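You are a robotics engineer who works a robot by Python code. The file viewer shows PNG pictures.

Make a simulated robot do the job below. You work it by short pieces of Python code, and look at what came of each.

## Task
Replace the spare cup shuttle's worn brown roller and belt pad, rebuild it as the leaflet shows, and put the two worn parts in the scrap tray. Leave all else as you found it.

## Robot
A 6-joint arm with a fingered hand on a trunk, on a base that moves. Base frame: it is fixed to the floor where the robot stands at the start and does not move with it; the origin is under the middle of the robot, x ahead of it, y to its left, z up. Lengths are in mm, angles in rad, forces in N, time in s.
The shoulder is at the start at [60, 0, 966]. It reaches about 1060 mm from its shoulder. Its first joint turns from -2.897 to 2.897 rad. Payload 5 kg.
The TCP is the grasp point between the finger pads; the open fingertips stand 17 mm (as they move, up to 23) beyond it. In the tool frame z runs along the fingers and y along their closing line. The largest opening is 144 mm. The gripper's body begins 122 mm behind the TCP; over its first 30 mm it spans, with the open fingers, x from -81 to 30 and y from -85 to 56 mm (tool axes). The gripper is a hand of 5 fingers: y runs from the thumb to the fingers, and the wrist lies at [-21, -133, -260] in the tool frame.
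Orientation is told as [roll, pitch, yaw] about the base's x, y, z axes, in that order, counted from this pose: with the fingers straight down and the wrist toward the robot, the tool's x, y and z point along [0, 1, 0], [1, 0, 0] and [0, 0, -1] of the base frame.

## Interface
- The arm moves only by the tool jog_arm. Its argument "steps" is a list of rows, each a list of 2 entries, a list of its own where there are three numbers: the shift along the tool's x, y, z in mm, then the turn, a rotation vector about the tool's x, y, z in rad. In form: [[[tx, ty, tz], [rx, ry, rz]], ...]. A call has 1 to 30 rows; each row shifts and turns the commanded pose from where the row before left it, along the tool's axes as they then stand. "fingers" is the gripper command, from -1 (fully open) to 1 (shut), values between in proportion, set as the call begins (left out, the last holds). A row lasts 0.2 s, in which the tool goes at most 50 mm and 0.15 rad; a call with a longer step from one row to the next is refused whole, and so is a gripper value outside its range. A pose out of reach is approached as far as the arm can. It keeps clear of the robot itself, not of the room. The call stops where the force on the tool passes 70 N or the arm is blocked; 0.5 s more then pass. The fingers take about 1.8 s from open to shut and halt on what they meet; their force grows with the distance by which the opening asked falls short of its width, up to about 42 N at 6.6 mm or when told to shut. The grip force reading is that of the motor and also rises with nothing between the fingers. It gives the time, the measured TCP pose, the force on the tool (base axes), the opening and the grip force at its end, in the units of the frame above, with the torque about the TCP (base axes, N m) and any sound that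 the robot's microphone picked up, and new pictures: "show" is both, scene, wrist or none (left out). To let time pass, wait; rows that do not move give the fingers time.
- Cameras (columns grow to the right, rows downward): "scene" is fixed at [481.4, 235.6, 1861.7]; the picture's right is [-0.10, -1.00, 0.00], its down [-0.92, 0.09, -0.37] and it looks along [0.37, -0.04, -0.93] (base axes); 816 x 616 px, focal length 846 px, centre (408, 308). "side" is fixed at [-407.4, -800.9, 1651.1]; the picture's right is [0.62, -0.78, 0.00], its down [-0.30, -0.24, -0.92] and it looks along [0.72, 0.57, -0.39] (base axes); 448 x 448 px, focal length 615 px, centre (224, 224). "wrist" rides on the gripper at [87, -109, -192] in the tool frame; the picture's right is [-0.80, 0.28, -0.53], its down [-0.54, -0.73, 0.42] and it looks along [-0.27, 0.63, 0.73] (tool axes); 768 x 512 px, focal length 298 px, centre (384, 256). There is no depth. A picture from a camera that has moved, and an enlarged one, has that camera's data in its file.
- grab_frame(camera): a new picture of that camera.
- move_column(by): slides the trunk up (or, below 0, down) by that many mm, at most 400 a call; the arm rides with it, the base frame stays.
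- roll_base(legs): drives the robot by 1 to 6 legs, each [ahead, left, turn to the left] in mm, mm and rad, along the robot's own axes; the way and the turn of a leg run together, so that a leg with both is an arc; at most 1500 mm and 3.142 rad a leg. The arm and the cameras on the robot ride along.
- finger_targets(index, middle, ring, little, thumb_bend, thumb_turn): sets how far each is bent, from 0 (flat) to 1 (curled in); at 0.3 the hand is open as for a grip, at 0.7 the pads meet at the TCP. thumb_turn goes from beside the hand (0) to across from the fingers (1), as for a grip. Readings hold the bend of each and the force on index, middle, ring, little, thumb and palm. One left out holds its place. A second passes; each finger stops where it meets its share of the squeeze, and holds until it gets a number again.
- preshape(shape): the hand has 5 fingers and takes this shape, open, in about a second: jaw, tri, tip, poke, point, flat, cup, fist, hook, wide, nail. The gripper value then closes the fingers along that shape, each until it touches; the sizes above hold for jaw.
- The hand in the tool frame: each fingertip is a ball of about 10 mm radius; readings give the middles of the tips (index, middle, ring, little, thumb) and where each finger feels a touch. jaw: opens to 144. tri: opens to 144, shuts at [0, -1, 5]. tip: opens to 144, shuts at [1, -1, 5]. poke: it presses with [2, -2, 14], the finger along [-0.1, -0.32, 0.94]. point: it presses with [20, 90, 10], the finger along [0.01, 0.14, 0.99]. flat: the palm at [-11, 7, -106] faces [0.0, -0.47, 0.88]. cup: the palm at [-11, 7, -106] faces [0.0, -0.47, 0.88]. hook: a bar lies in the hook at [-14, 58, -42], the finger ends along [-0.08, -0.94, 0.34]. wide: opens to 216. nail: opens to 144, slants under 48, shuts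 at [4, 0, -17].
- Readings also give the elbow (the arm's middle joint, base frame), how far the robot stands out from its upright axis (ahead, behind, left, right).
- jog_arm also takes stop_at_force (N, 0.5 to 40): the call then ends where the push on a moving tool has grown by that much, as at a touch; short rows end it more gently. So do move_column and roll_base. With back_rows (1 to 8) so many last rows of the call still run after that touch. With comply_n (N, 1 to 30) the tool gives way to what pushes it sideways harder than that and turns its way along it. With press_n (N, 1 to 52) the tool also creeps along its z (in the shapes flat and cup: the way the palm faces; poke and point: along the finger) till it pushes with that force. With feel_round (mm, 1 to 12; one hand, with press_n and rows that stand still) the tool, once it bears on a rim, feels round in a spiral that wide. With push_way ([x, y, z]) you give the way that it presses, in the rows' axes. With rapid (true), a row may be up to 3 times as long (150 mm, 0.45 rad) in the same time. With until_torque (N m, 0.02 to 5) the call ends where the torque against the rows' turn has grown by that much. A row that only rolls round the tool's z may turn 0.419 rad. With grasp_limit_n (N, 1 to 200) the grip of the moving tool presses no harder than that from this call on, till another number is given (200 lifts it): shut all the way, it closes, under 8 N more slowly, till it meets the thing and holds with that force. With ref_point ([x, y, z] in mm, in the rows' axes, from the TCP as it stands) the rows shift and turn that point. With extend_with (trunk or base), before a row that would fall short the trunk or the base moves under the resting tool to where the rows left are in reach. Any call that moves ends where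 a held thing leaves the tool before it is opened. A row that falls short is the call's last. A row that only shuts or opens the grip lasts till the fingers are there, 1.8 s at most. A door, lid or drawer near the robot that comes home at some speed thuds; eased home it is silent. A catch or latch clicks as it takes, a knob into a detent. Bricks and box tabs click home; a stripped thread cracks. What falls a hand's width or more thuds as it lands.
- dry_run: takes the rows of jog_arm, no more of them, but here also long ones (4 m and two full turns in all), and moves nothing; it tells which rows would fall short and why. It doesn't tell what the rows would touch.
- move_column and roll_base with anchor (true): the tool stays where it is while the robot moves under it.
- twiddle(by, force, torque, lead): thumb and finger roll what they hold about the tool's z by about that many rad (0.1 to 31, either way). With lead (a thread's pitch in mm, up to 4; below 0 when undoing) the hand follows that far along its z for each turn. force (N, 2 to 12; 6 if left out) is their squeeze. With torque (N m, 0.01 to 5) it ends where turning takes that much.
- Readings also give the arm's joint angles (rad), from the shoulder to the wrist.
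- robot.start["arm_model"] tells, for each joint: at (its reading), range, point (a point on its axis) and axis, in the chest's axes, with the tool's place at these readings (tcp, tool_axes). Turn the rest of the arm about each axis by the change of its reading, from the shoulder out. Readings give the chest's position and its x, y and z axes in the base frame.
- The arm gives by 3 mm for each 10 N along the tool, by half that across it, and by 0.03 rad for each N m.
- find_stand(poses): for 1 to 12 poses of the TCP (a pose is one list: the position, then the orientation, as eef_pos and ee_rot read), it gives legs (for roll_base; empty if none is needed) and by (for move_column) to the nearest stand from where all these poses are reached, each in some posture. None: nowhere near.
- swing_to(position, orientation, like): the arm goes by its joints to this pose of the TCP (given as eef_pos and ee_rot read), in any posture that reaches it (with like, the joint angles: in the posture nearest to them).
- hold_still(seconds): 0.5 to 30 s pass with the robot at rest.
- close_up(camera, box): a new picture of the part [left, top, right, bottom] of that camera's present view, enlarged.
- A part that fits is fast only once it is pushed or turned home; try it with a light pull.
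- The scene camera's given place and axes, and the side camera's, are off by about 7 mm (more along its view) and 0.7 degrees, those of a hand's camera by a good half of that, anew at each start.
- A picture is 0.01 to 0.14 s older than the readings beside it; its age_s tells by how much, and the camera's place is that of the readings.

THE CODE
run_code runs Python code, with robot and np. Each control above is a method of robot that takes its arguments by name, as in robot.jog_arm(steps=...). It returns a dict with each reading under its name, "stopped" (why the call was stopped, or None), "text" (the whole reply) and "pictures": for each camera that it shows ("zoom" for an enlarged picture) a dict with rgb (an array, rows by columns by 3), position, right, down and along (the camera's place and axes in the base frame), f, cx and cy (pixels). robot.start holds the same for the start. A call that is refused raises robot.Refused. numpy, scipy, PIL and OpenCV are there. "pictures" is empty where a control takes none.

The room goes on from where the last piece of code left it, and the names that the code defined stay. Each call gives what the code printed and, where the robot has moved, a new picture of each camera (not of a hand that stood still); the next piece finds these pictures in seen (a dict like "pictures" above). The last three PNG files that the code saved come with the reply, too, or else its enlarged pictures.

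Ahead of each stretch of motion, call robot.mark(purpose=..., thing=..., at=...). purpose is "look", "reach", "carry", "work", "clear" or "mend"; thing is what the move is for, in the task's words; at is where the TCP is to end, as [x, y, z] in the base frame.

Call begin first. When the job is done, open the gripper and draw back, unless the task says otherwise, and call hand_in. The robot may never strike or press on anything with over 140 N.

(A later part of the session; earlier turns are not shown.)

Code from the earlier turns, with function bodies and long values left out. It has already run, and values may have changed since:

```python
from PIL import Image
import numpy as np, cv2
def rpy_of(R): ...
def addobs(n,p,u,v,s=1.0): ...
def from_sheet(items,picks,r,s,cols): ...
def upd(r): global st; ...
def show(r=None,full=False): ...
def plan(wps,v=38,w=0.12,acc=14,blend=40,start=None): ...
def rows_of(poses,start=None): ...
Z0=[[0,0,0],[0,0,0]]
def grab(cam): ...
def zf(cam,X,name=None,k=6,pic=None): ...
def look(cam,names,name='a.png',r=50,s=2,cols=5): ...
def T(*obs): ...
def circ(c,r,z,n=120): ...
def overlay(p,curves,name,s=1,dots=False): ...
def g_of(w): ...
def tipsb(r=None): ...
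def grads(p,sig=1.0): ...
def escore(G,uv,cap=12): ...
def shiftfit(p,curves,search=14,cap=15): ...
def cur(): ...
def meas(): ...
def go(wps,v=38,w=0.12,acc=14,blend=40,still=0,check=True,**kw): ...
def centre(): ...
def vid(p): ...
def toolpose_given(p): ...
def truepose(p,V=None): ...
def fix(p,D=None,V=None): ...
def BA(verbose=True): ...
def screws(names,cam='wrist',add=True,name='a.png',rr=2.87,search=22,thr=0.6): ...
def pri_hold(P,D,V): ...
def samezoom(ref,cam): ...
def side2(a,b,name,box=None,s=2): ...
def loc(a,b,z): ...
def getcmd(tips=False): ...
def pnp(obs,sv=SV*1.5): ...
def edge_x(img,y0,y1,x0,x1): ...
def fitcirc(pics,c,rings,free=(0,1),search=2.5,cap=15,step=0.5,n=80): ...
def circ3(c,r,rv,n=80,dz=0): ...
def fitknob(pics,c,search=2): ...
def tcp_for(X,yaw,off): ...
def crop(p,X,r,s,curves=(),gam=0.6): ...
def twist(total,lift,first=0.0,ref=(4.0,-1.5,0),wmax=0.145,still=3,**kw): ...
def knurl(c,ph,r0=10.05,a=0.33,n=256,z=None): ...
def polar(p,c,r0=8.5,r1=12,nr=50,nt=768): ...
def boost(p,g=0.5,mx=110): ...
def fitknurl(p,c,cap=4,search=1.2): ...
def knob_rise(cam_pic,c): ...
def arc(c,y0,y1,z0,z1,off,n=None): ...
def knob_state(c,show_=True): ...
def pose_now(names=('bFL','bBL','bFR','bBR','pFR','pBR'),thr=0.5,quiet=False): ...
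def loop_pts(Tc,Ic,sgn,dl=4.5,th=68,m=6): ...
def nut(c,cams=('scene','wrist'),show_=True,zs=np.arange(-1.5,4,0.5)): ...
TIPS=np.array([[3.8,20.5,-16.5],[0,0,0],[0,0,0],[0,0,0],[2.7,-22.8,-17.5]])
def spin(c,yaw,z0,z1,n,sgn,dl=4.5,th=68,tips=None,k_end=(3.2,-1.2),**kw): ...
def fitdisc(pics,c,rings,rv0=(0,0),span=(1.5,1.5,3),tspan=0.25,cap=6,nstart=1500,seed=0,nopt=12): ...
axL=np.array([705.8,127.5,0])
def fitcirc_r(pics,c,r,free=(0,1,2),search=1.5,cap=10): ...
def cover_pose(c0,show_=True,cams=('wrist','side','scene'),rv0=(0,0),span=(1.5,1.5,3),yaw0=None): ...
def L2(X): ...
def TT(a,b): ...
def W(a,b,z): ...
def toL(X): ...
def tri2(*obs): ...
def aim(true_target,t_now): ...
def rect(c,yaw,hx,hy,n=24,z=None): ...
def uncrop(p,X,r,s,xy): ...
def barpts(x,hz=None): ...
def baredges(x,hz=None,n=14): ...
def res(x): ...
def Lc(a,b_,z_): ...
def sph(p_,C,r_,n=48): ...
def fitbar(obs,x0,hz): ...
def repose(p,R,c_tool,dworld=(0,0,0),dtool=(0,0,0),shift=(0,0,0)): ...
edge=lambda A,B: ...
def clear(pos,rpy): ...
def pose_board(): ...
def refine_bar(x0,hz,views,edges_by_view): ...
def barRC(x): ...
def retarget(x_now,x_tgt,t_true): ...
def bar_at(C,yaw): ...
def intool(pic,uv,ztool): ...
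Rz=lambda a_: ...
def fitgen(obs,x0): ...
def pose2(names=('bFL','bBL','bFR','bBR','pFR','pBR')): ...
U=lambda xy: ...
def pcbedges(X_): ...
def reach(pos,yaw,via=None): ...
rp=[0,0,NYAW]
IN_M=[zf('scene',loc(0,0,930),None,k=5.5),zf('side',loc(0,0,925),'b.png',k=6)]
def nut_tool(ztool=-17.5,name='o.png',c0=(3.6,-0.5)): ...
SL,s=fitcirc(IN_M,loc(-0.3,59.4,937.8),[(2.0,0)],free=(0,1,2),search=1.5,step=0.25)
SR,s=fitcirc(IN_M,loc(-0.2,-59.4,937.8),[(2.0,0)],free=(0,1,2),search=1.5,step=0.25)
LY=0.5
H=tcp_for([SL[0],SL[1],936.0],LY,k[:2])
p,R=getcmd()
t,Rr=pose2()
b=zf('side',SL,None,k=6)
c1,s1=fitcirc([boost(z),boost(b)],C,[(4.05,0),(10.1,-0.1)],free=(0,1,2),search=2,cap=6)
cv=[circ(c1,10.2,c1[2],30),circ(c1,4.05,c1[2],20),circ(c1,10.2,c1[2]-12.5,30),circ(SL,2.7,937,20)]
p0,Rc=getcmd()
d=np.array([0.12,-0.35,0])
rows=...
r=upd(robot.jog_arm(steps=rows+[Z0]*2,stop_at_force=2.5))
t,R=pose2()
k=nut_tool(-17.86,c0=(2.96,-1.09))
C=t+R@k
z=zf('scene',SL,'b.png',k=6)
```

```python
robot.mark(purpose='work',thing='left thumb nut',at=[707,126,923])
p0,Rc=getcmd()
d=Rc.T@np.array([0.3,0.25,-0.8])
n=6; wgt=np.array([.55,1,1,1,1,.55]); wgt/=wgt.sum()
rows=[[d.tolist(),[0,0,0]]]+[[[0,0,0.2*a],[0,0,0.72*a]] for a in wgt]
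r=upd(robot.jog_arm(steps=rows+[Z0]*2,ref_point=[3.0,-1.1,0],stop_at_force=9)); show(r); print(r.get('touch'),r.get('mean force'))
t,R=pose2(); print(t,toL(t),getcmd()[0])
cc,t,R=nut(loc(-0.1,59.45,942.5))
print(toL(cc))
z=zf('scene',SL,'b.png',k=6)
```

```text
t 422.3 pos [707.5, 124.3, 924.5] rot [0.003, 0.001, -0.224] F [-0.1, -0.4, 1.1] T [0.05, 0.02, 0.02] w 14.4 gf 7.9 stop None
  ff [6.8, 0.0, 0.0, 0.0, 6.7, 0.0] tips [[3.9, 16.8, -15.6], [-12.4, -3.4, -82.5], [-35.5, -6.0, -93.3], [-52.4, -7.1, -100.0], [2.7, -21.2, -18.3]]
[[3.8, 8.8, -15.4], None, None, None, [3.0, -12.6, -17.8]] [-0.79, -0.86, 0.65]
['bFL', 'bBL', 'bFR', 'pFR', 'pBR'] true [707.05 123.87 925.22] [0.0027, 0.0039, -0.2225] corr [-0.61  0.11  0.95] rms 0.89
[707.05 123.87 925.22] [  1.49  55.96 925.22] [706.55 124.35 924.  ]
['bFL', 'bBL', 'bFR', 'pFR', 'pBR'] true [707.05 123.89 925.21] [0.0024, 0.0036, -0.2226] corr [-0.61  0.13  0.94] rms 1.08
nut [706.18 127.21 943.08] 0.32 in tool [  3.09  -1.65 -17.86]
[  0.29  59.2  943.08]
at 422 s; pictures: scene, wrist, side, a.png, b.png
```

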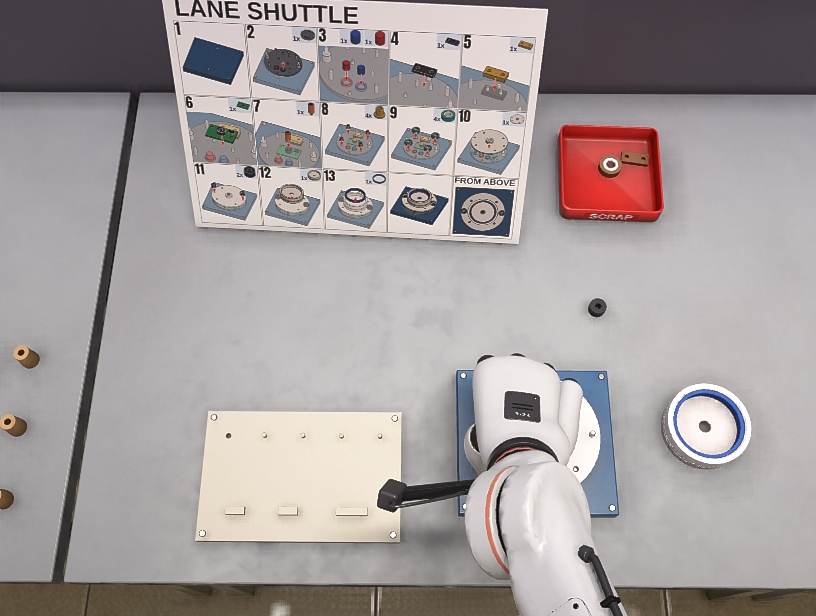

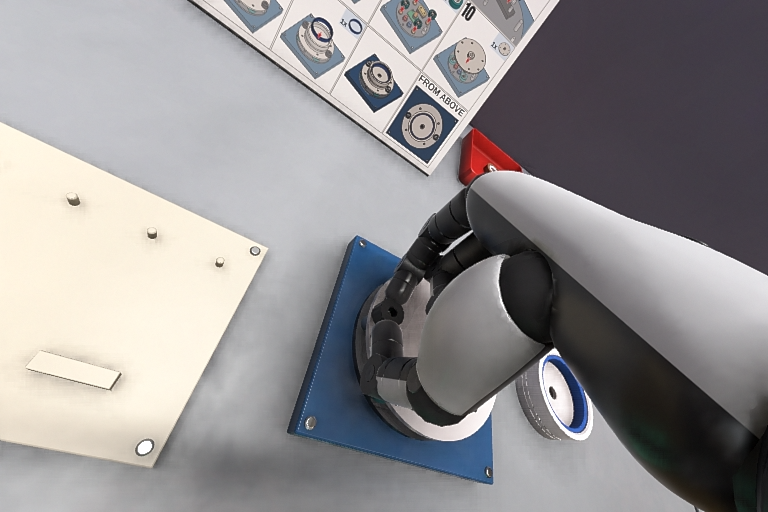

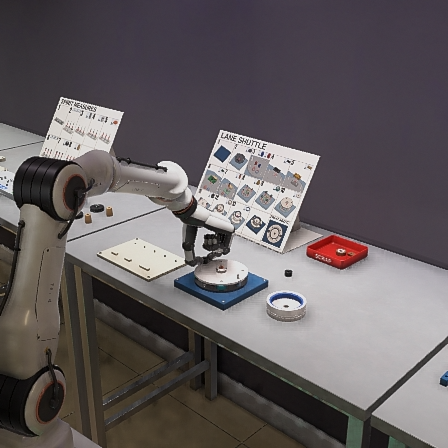

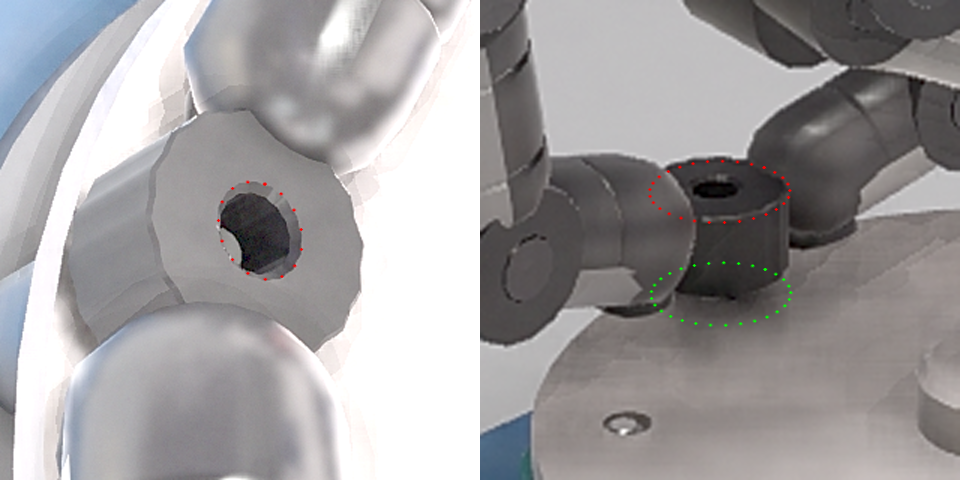

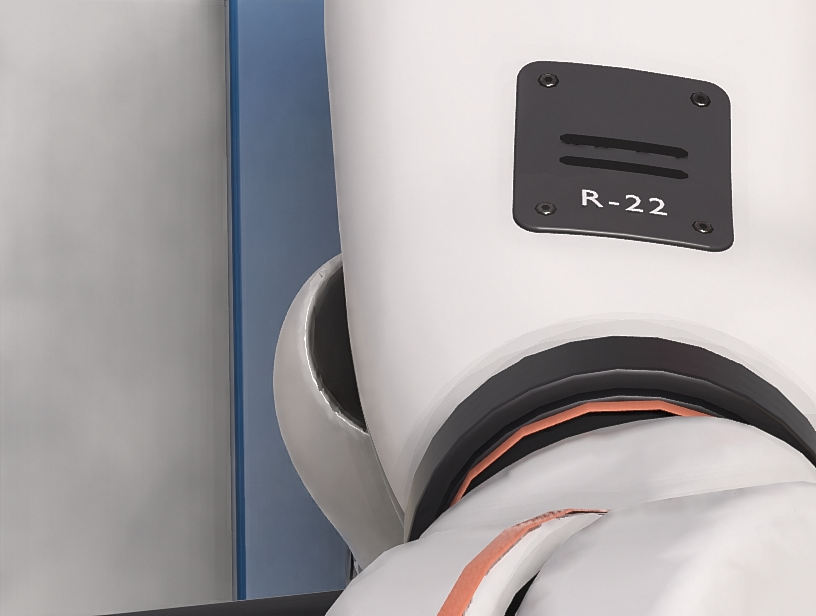

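```python
r=upd(robot.jog_arm(steps=[Z0,Z0,Z0,[[0,0,0.6],[0,0,0]],[[0,0,0.6],[0,0,0]]],fingers=g_of(23))); show(r); print(r.get('touch'))
cc,t,R=nut(loc(-0.1,59.45,942.5),cams=('side','wrist'))
print(toL(cc),getcmd()[0])
```

```text
t 424.3 pos [707.4, 125.0, 923.7] rot [0.001, 0.001, -0.224] F [0.6, 0.0, -0.3] T [0.01, 0.04, 0.01] w 22.9 gf 0.2 stop None
  ff [0.0, 0.1, 0.0, 0.0, 0.0, 0.0] tips [[3.7, 22.6, -15.7], [-12.3, -5.5, -66.8], [-34.9, -10.3, -79.1], [-51.7, -11.6, -88.0], [2.8, -24.0, -17.4]]
None
['bFL', 'bBL', 'bFR', 'pFR', 'pBR'] true [706.91 125.15 923.75] [-0.0007, -0.0007, -0.2233] corr [-0.17  1.07  0.19] rms 1.27
nut [705.42 128.01 944.11] 0.7 in tool [  2.45  -2.06 -20.36]
[ -0.53  59.92 944.11] [706.55 124.15 922.9 ]
at 424 s; pictures: scene, wrist, side, a.png
```

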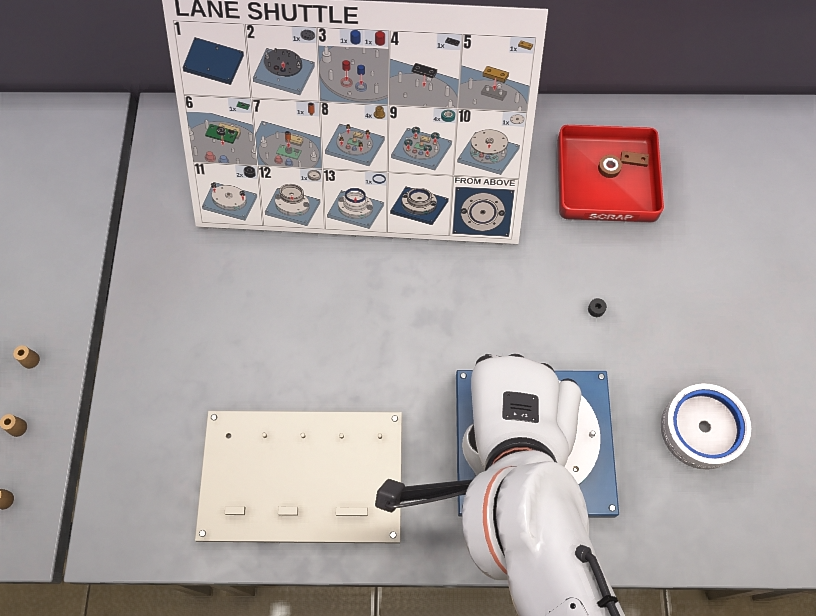

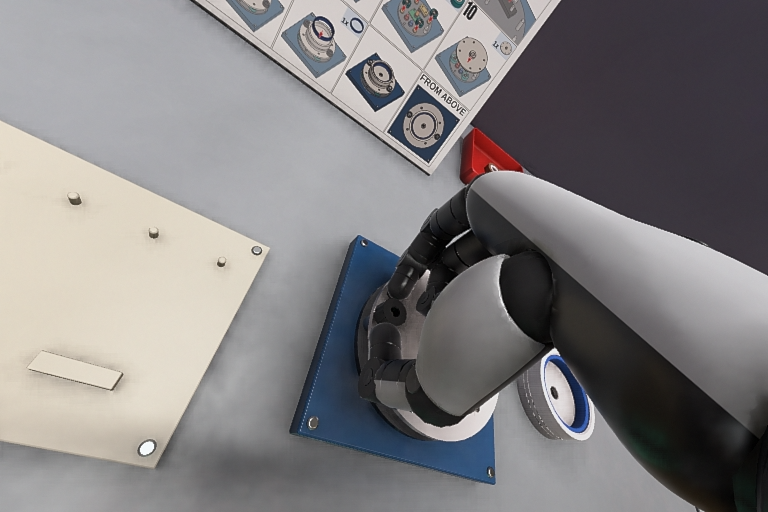

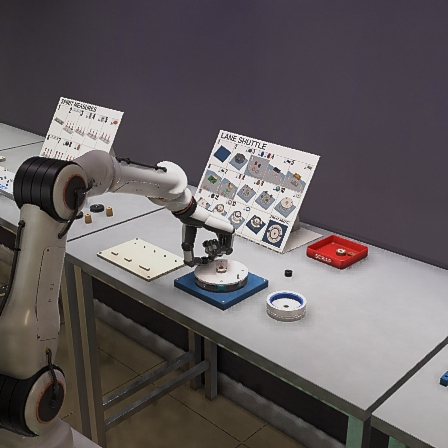

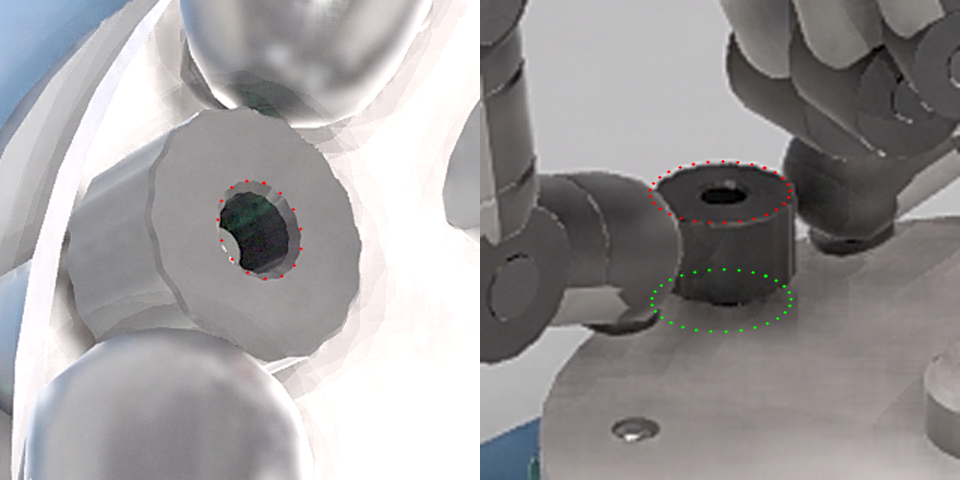

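```python
SY=-0.22
r=spin(axL,SY,923.2,922.4,2,-1)
cc,t,R=nut(loc(-0.1,59.45,941.5),cams=('side','wrist'))
print(toL(cc),getcmd()[0])
```

```text
t 430.8 pos [705.9, 123.8, 923.8] rot [0.0, 0.003, -0.22] F [1.5, 0.7, 0.1] T [-0.02, 0.01, -0.02] w 21.2 gf 0.1 stop None
  ff [0.4, 0.0, 0.1, 0.0, 0.1, 0.0] tips [[4.4, 18.6, -16.8], [-12.3, -5.5, -66.8], [-34.9, -10.3, -79.1], [-51.7, -11.6, -88.0], [2.8, -24.0, -17.4]]
['bFL', 'bBL', 'bFR', 'pFR', 'pBR'] true [705.86 124.64 923.55] [-0.003, 0.0003, -0.2204] corr [ 0.4  -0.72  1.15] rms 1.23
nut [705.4  128.34 943.03] 0.7 in tool [  3.45  -1.26 -19.49]
[ -0.59  60.25 943.03] [706.35 124.3  923.  ]
at 431 s; pictures: scene, wrist, side, a.png
```

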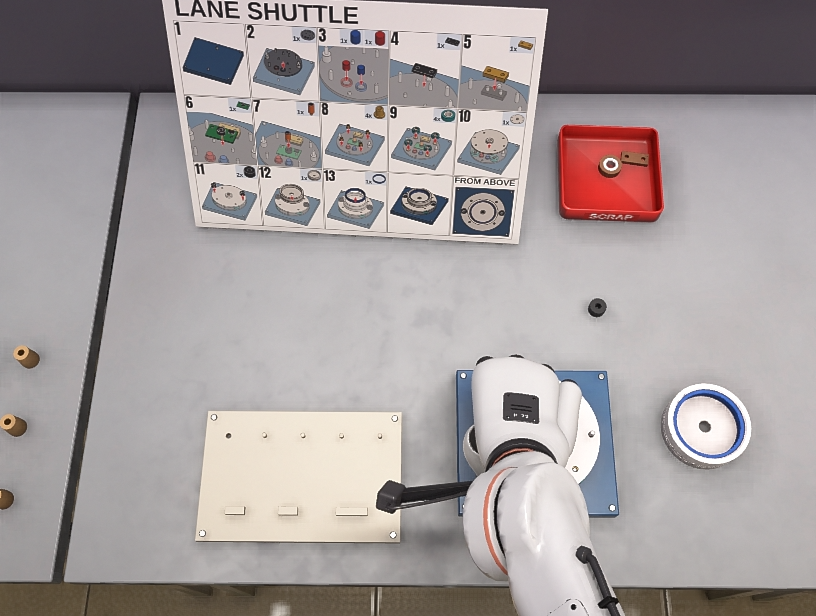

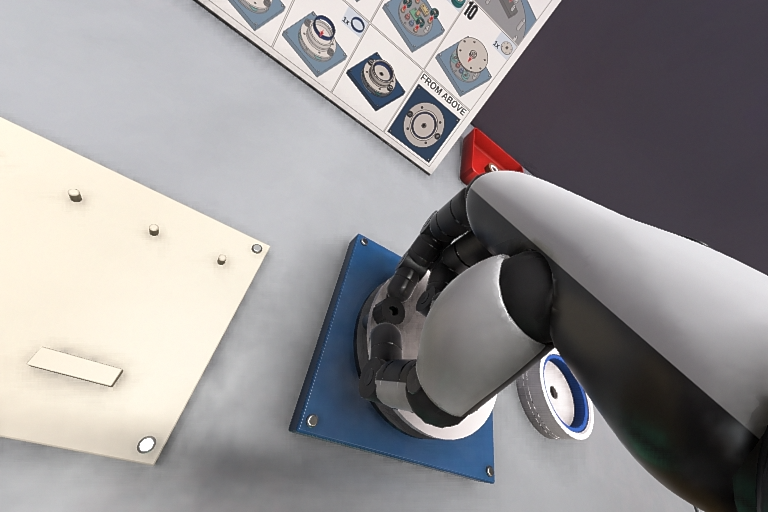

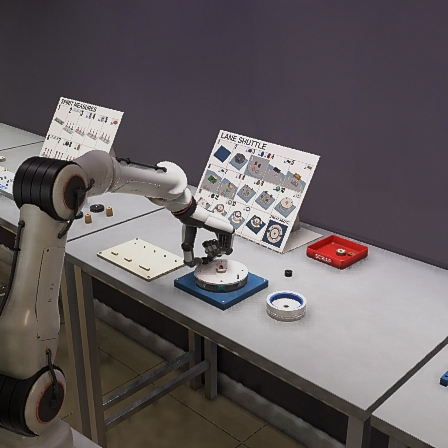

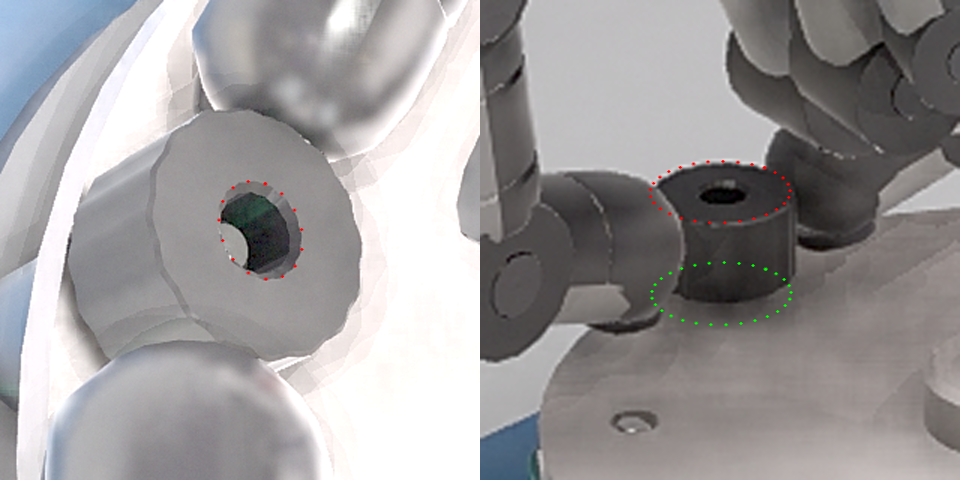

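```python
r=spin(axL,SY,922.3,921.9,2,-1)
cc,t,R=nut(loc(-0.1,59.45,940.5),cams=('side','wrist')); print(toL(cc))
if cc[2]>941.0:
    r=spin(axL,SY,921.9,921.8,2,-1)
    cc,t,R=nut(loc(-0.1,59.45,939.5),cams=('side','wrist')); print(toL(cc),getcmd()[0])
```

```text
t 437.3 pos [707.1, 125.1, 922.9] rot [-0.002, 0.003, -0.22] F [-0.5, 0.0, 0.3] T [-0.03, 0.02, 0.03] w 22.6 gf 0.0 stop None
  ff [0.1, 0.0, 0.1, 0.0, 0.6, 0.0] tips [[3.1, 20.5, -15.9], [-12.8, -4.6, -67.3], [-34.9, -10.3, -79.1], [-51.7, -11.6, -88.0], [2.7, -23.6, -17.8]]
['bFL', 'bBL', 'bFR', 'pFR', 'pBR'] true [707.74 126.04 923.15] [-0.0029, 0.001, -0.2201] corr [ 0.94 -0.83  0.13] rms 1.31
nut [705.04 127.9  941.94] 0.72 in tool [  1.17  -3.06 -18.8 ]
[ -0.91  59.77 941.94]
t 443.8 pos [704.3, 123.7, 921.8] rot [-0.002, 0.003, -0.22] F [-0.2, -0.3, 0.3] T [-0.02, -0.01, 0.0] w 21.8 gf 0.2 stop None
  ff [0.0, 0.0, 0.0, 0.0, 0.0, 0.1] tips [[4.0, 20.5, -17.7], [-12.0, -6.5, -67.4], [-34.9, -10.3, -79.1], [-51.7, -11.6, -88.0], [3.0, -22.7, -17.5]]
['bFL', 'bBL', 'bFR', 'pFR', 'pBR'] true [705.58 123.79 922.78] [-0.0024, 0.0024, -0.22] corr [0.24 0.1  0.63] rms 1.2
nut [705.32 127.57 940.5 ] 0.73 in tool [  3.59  -1.12 -17.73]
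[ -0.59  59.48 940.5 ] [706.3  124.35 922.  ]
at 444 s; pictures: scene, wrist, side, a.png
```

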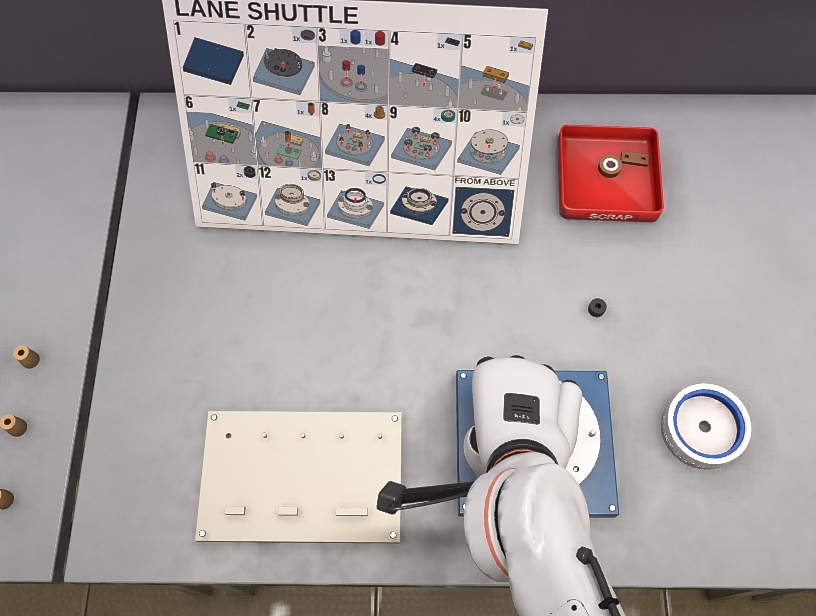

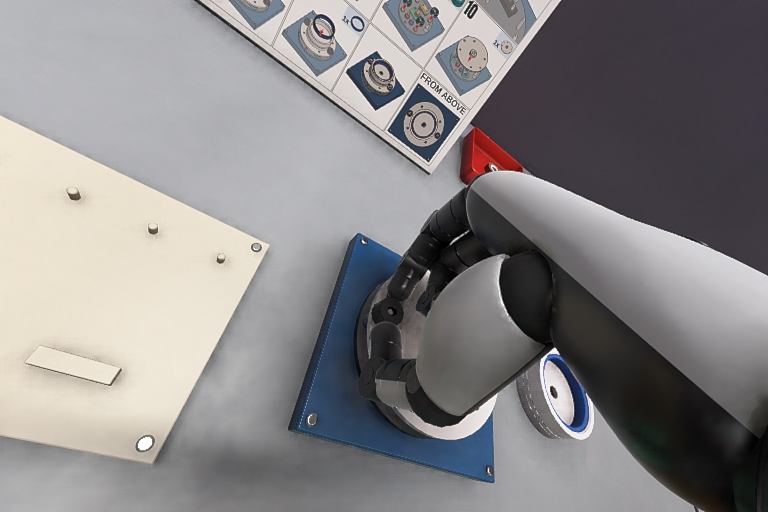

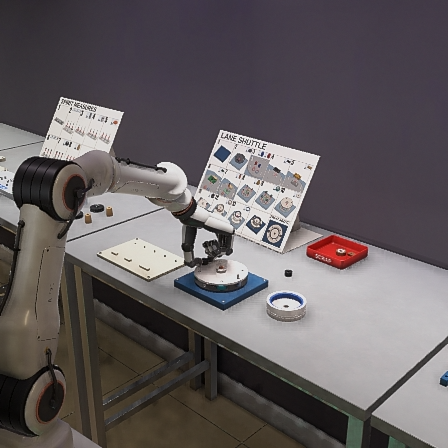

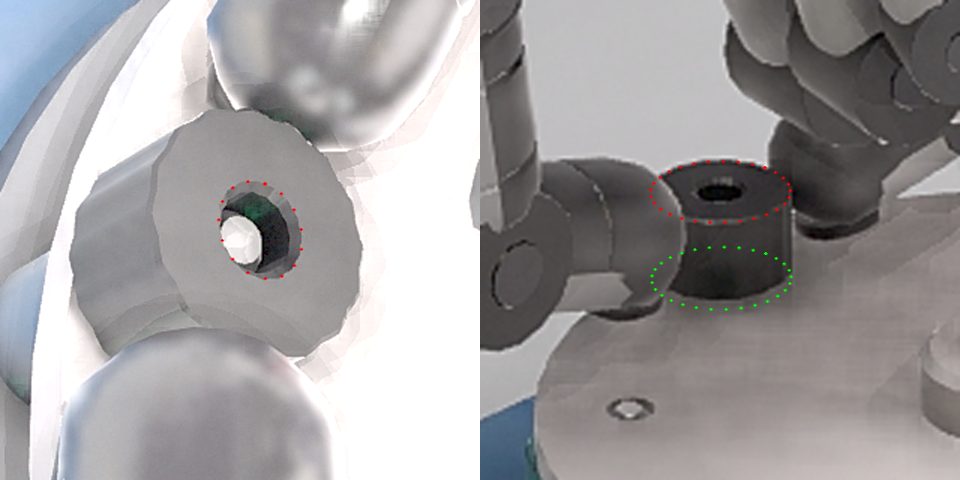

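```python
zw=zf('wrist',cc,k=6)
print(knob_rise(zw,cc))
```

```text
(array([705.32, 127.58, 940.5 ]), 2.74, 0.01, np.float64(0.86), np.float64(0.91))
at 444 s; pictures: 4062_zoom.png
```

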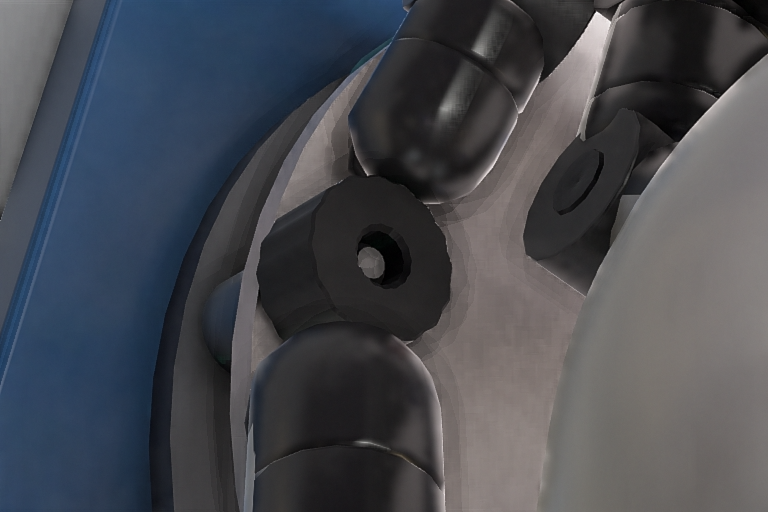

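```python
r=spin(axL,SY,921.8,921.7,1,-1)
cc,t,R=nut(loc(-0.1,59.45,939.0),cams=('side','wrist')); print(toL(cc),getcmd()[0])
zw=zf('wrist',cc,k=6)
print(knob_rise(zw,cc))
```

```text
t 447.5 pos [705.2, 122.4, 921.8] rot [0.0, 0.003, -0.22] F [-0.1, -1.3, 0.1] T [-0.05, 0.04, 0.0] w 21.2 gf 0.1 stop None
  ff [0.7, 0.0, 0.0, 0.0, 0.0, 0.0] tips [[4.0, 19.2, -16.5], [-12.0, -6.5, -67.4], [-34.9, -10.3, -79.1], [-51.7, -11.6, -88.0], [3.0, -22.7, -17.5]]
['bFL', 'bBL', 'bFR', 'pFR', 'pBR'] true [705.57 124.51 923.02] [-0.003, -0.0006, -0.2204] corr [-0.03  0.07 -0.04] rms 1.26
nut [705.56 127.88 939.92] 0.7 in tool [  3.24  -0.73 -16.91]
[ -0.38  59.81 939.92] [706.3 124.2 922. ]
(array([705.57, 127.86, 939.92]), 2.41, -0.01, np.float64(0.88), np.float64(0.97))
at 447 s; pictures: scene, wrist, side, a.png
```

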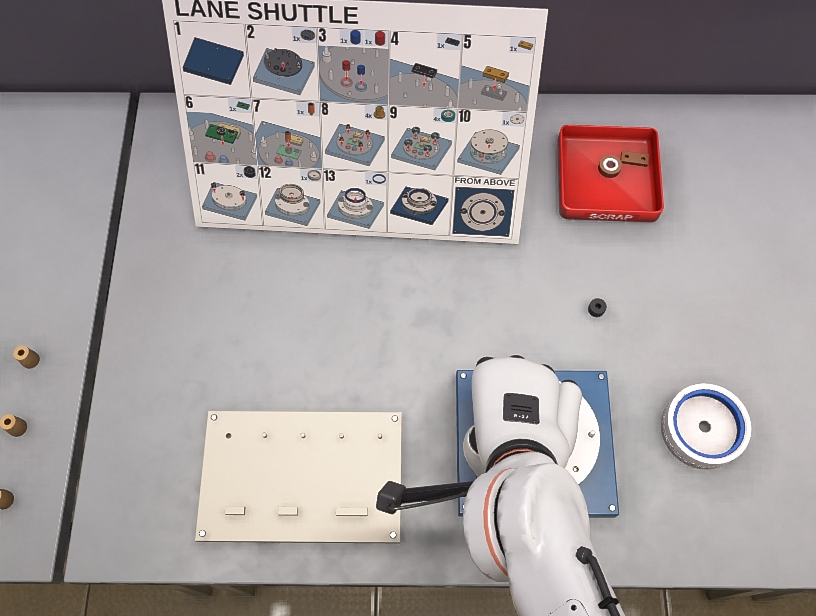

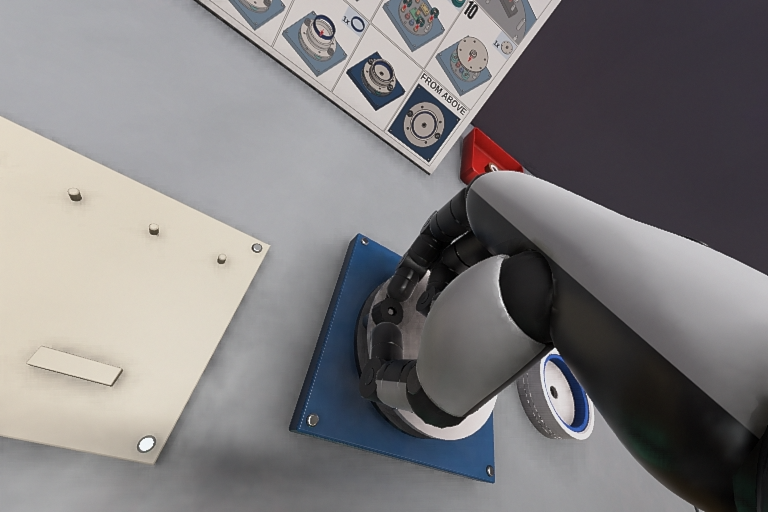

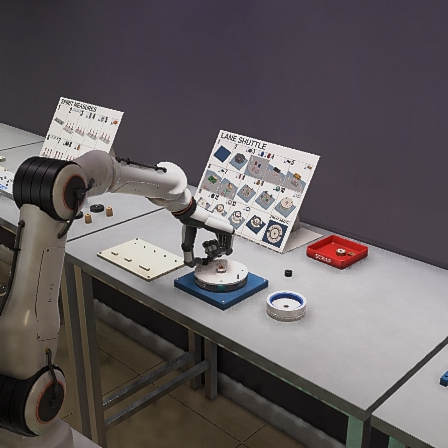

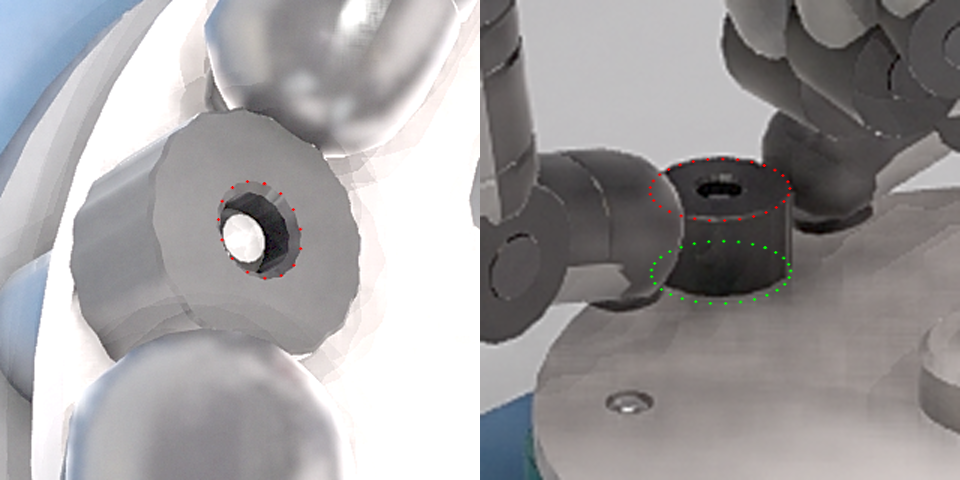

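```python
r=spin(axL,SY,921.6,921.5,1,-1)
cc,t,R=nut(loc(-0.1,59.45,938.5),cams=('side','wrist')); print(toL(cc),getcmd()[0])
zw=zf('wrist',cc,k=6)
print(knob_rise(zw,cc))
```

```text
t 451.2 pos [708.0, 125.5, 920.7] rot [-0.002, 0.003, -0.22] F [-0.6, 0.5, 0.0] T [-0.03, -0.01, 0.03] w 20.4 gf 0.1 stop None
  ff [0.1, 0.0, 0.0, 0.1, 0.0, 0.0] tips [[4.0, 19.2, -16.5], [-12.0, -6.5, -67.4], [-34.9, -10.3, -79.1], [-51.7, -11.6, -88.0], [3.5, -23.1, -18.0]]
['bFL', 'bBL', 'bFR', 'pFR'] true [706.82 125.18 921.95] [-0.0056, -0.0008, -0.2196] corr [ 0.88 -0.25 -0.1 ] rms 0.48
nut [705.1  127.94 939.57] 0.7 in tool [  2.23  -2.26 -17.63]
[ -0.84  59.83 939.57] [706.35 124.2  921.2 ]
(array([705.05, 127.91, 939.57]), 2.0, -0.02, np.float64(0.86), np.float64(0.99))
at 451 s; pictures: scene, wrist, side, a.png
```

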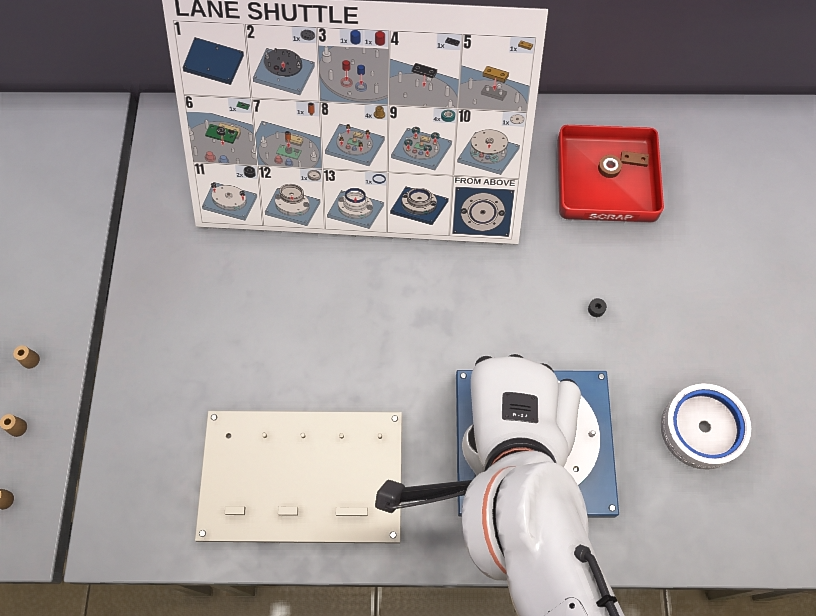

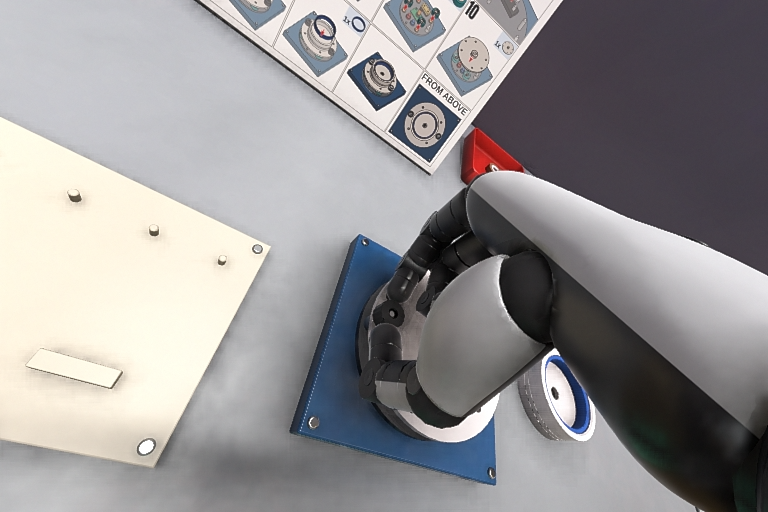

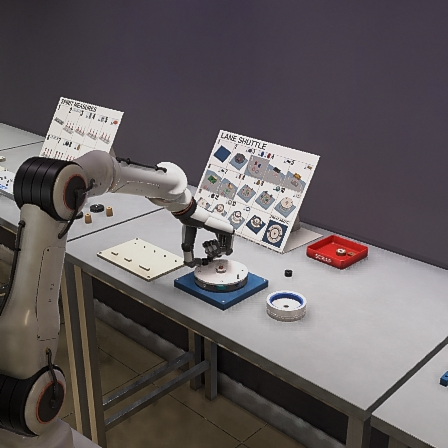

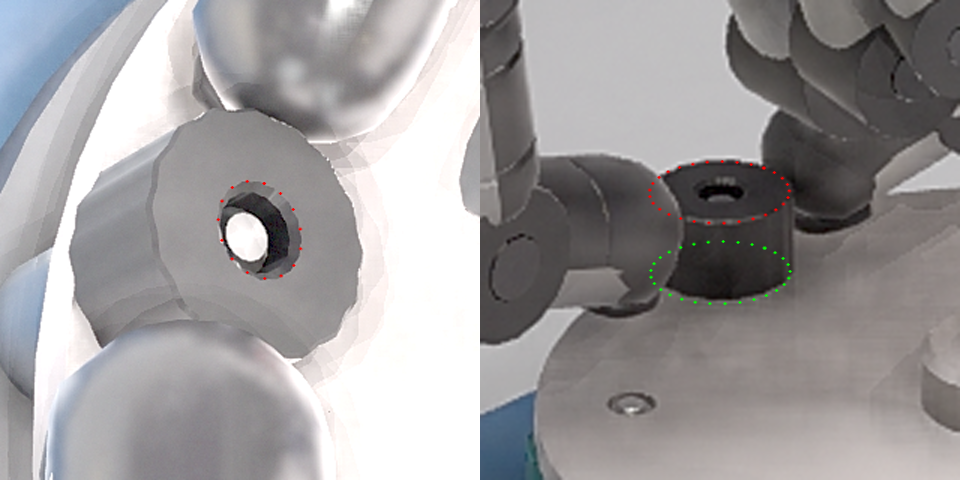

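```python
r=upd(robot.jog_arm(steps=[[[-0.8,-0.6,0],[0,0,0]]]+[Z0]*5,fingers=1,grasp_limit_n=13)); show(r); print(r.get('touch'),r.get('mean force'))
cc,t,R=nut(loc(-0.1,59.45,938.5),cams=('side','wrist')); print(toL(cc),getcmd()[0])
K0=zf('wrist',cc,'k0.png',k=6)
```

```text
t 452.9 pos [705.1, 123.4, 920.7] rot [0.0, 0.001, -0.22] F [-0.7, 0.4, 1.2] T [0.03, -0.02, 0.02] w 14.1 gf 5.5 stop None
  ff [3.8, 0.1, 0.1, 0.1, 4.6, 0.0] tips [[5.1, 16.0, -16.3], [-12.5, -4.8, -81.6], [-35.4, -7.3, -91.2], [-52.0, -7.9, -99.5], [2.9, -19.0, -18.2]]
[[6.1, 10.3, -15.8], None, None, None, [4.5, -11.3, -17.4]] [-0.74, -0.47, 0.07]
['bFL', 'bBL', 'bFR', 'pFR'] true [705.86 123.82 921.69] [-0.0046, -0.0025, -0.2198] corr [ 0.2  -0.41 -0.39] rms 0.69
nut [705.07 128.1  940.18] 0.64 in tool [  3.92  -1.67 -18.51]
[ -0.9   59.98 940.18] [705.5  123.65 921.2 ]
at 453 s; pictures: scene, wrist, side, a.png, k0.png
```

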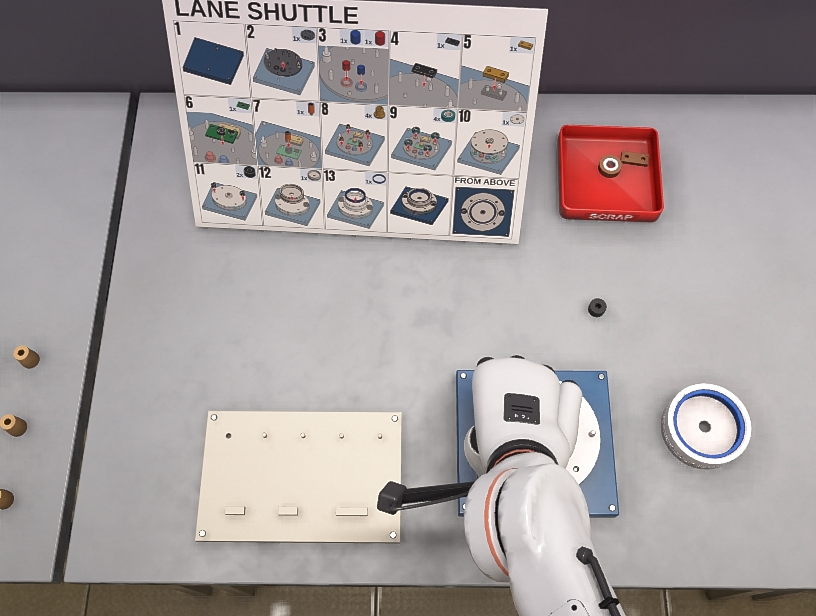

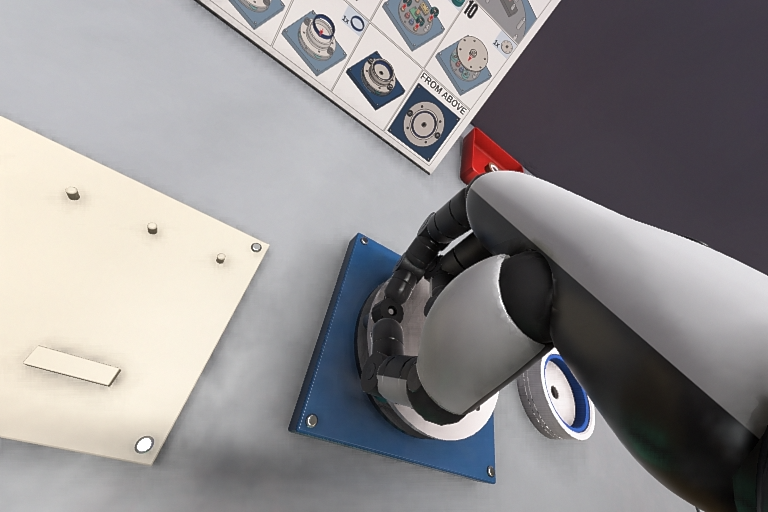

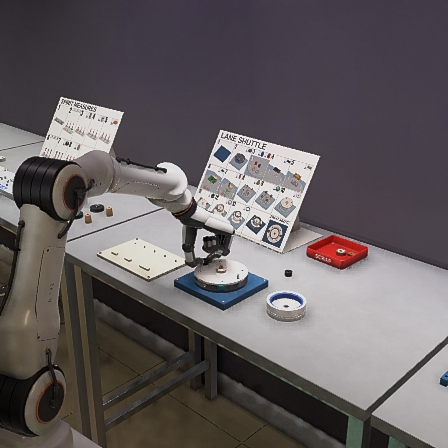

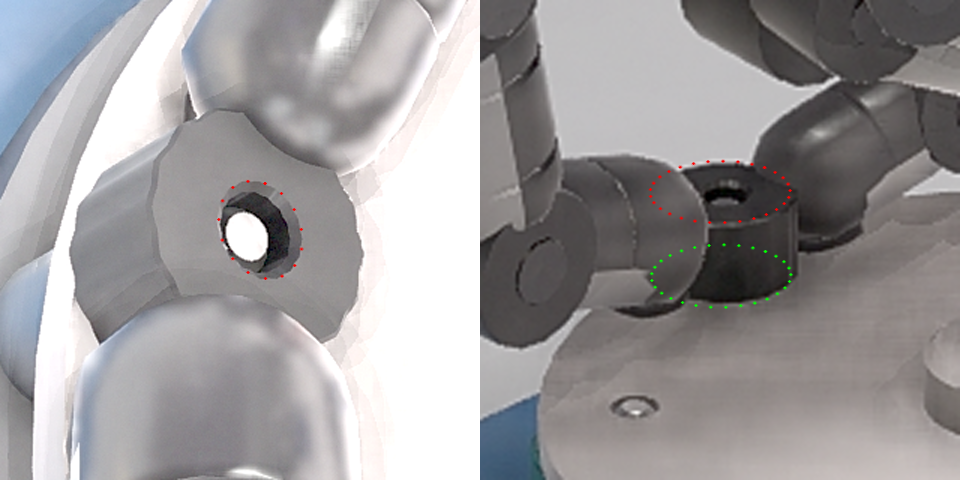

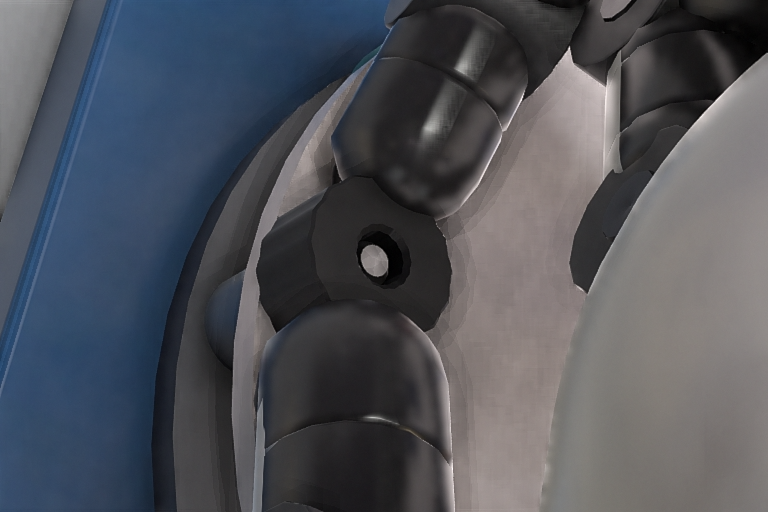

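```python
rows=[Z0,Z0]+[[[0,0,0.0],[0,0,a]] for a in [0.05]+[0.09]*12+[0.05]]
print(robot.dry_run(steps=rows)['text'][:200])
r=upd(robot.jog_arm(steps=rows+[Z0]*2,ref_point=[3.9,-1.5,0],until_torque=0.12)); show(r); print(r.get('touch'),r.get('mean force'),r.get('sound'))
cc,t,R=nut(loc(-0.1,59.45,938.5),cams=('side','wrist')); print(toL(cc),getcmd()[0])
K1=zf('wrist',cc,'k1.png',k=6); print(knob_rise(K1,cc))
```

```text
every row is in reach
fingertips at the last pose, as now bent (base frame): [[713.0, 109.0, 937.0], [693.0, 127.0, 1003.0], [670.0, 126.0, 1013.0], [653.0, 123.0, 1021.0], [705.0, 143.0, 939.0]]
t 457.0 pos [700.3, 125.4, 921.9] rot [0.005, 0.001, -1.405] F [-2.1, -2.3, 0.4] T [0.04, -0.03, 0.11] w 11.8 gf 13.3 stop stopped in row 18: the torque grew by the amount asked; the commanded pose is now the measured one
  ff [10.7, 0.1, 0.1, 0.0, 12.4, 0.0] tips [[4.3, 14.7, -15.5], [-11.1, -2.7, -83.0], [-35.3, -6.3, -93.0], [-52.0, -7.9, -99.5], [1.6, -18.4, -17.7]]
[[3.8, 8.3, -13.0], None, None, None, [5.5, -12.4, -11.9]] [-4.1, -2.68, 0.84] None
['bBL', 'bBR', 'pBR'] true [700.26 124.67 922.12] [0.0035, -0.0033, -1.402] corr [ 0.32 -1.66 -0.31] rms 0.75
nut [705.43 126.47 937.43] 0.49 in tool [  5.45  -0.86 -15.3 ]
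[ -0.37  58.39 937.43] [700.1 125.7 922. ]
(array([705.43, 126.47, 937.43]), 1.96, 0.08, np.float64(0.82), np.float64(0.99))
at 457 s; pictures: scene, wrist, side, a.png, k1.png
```

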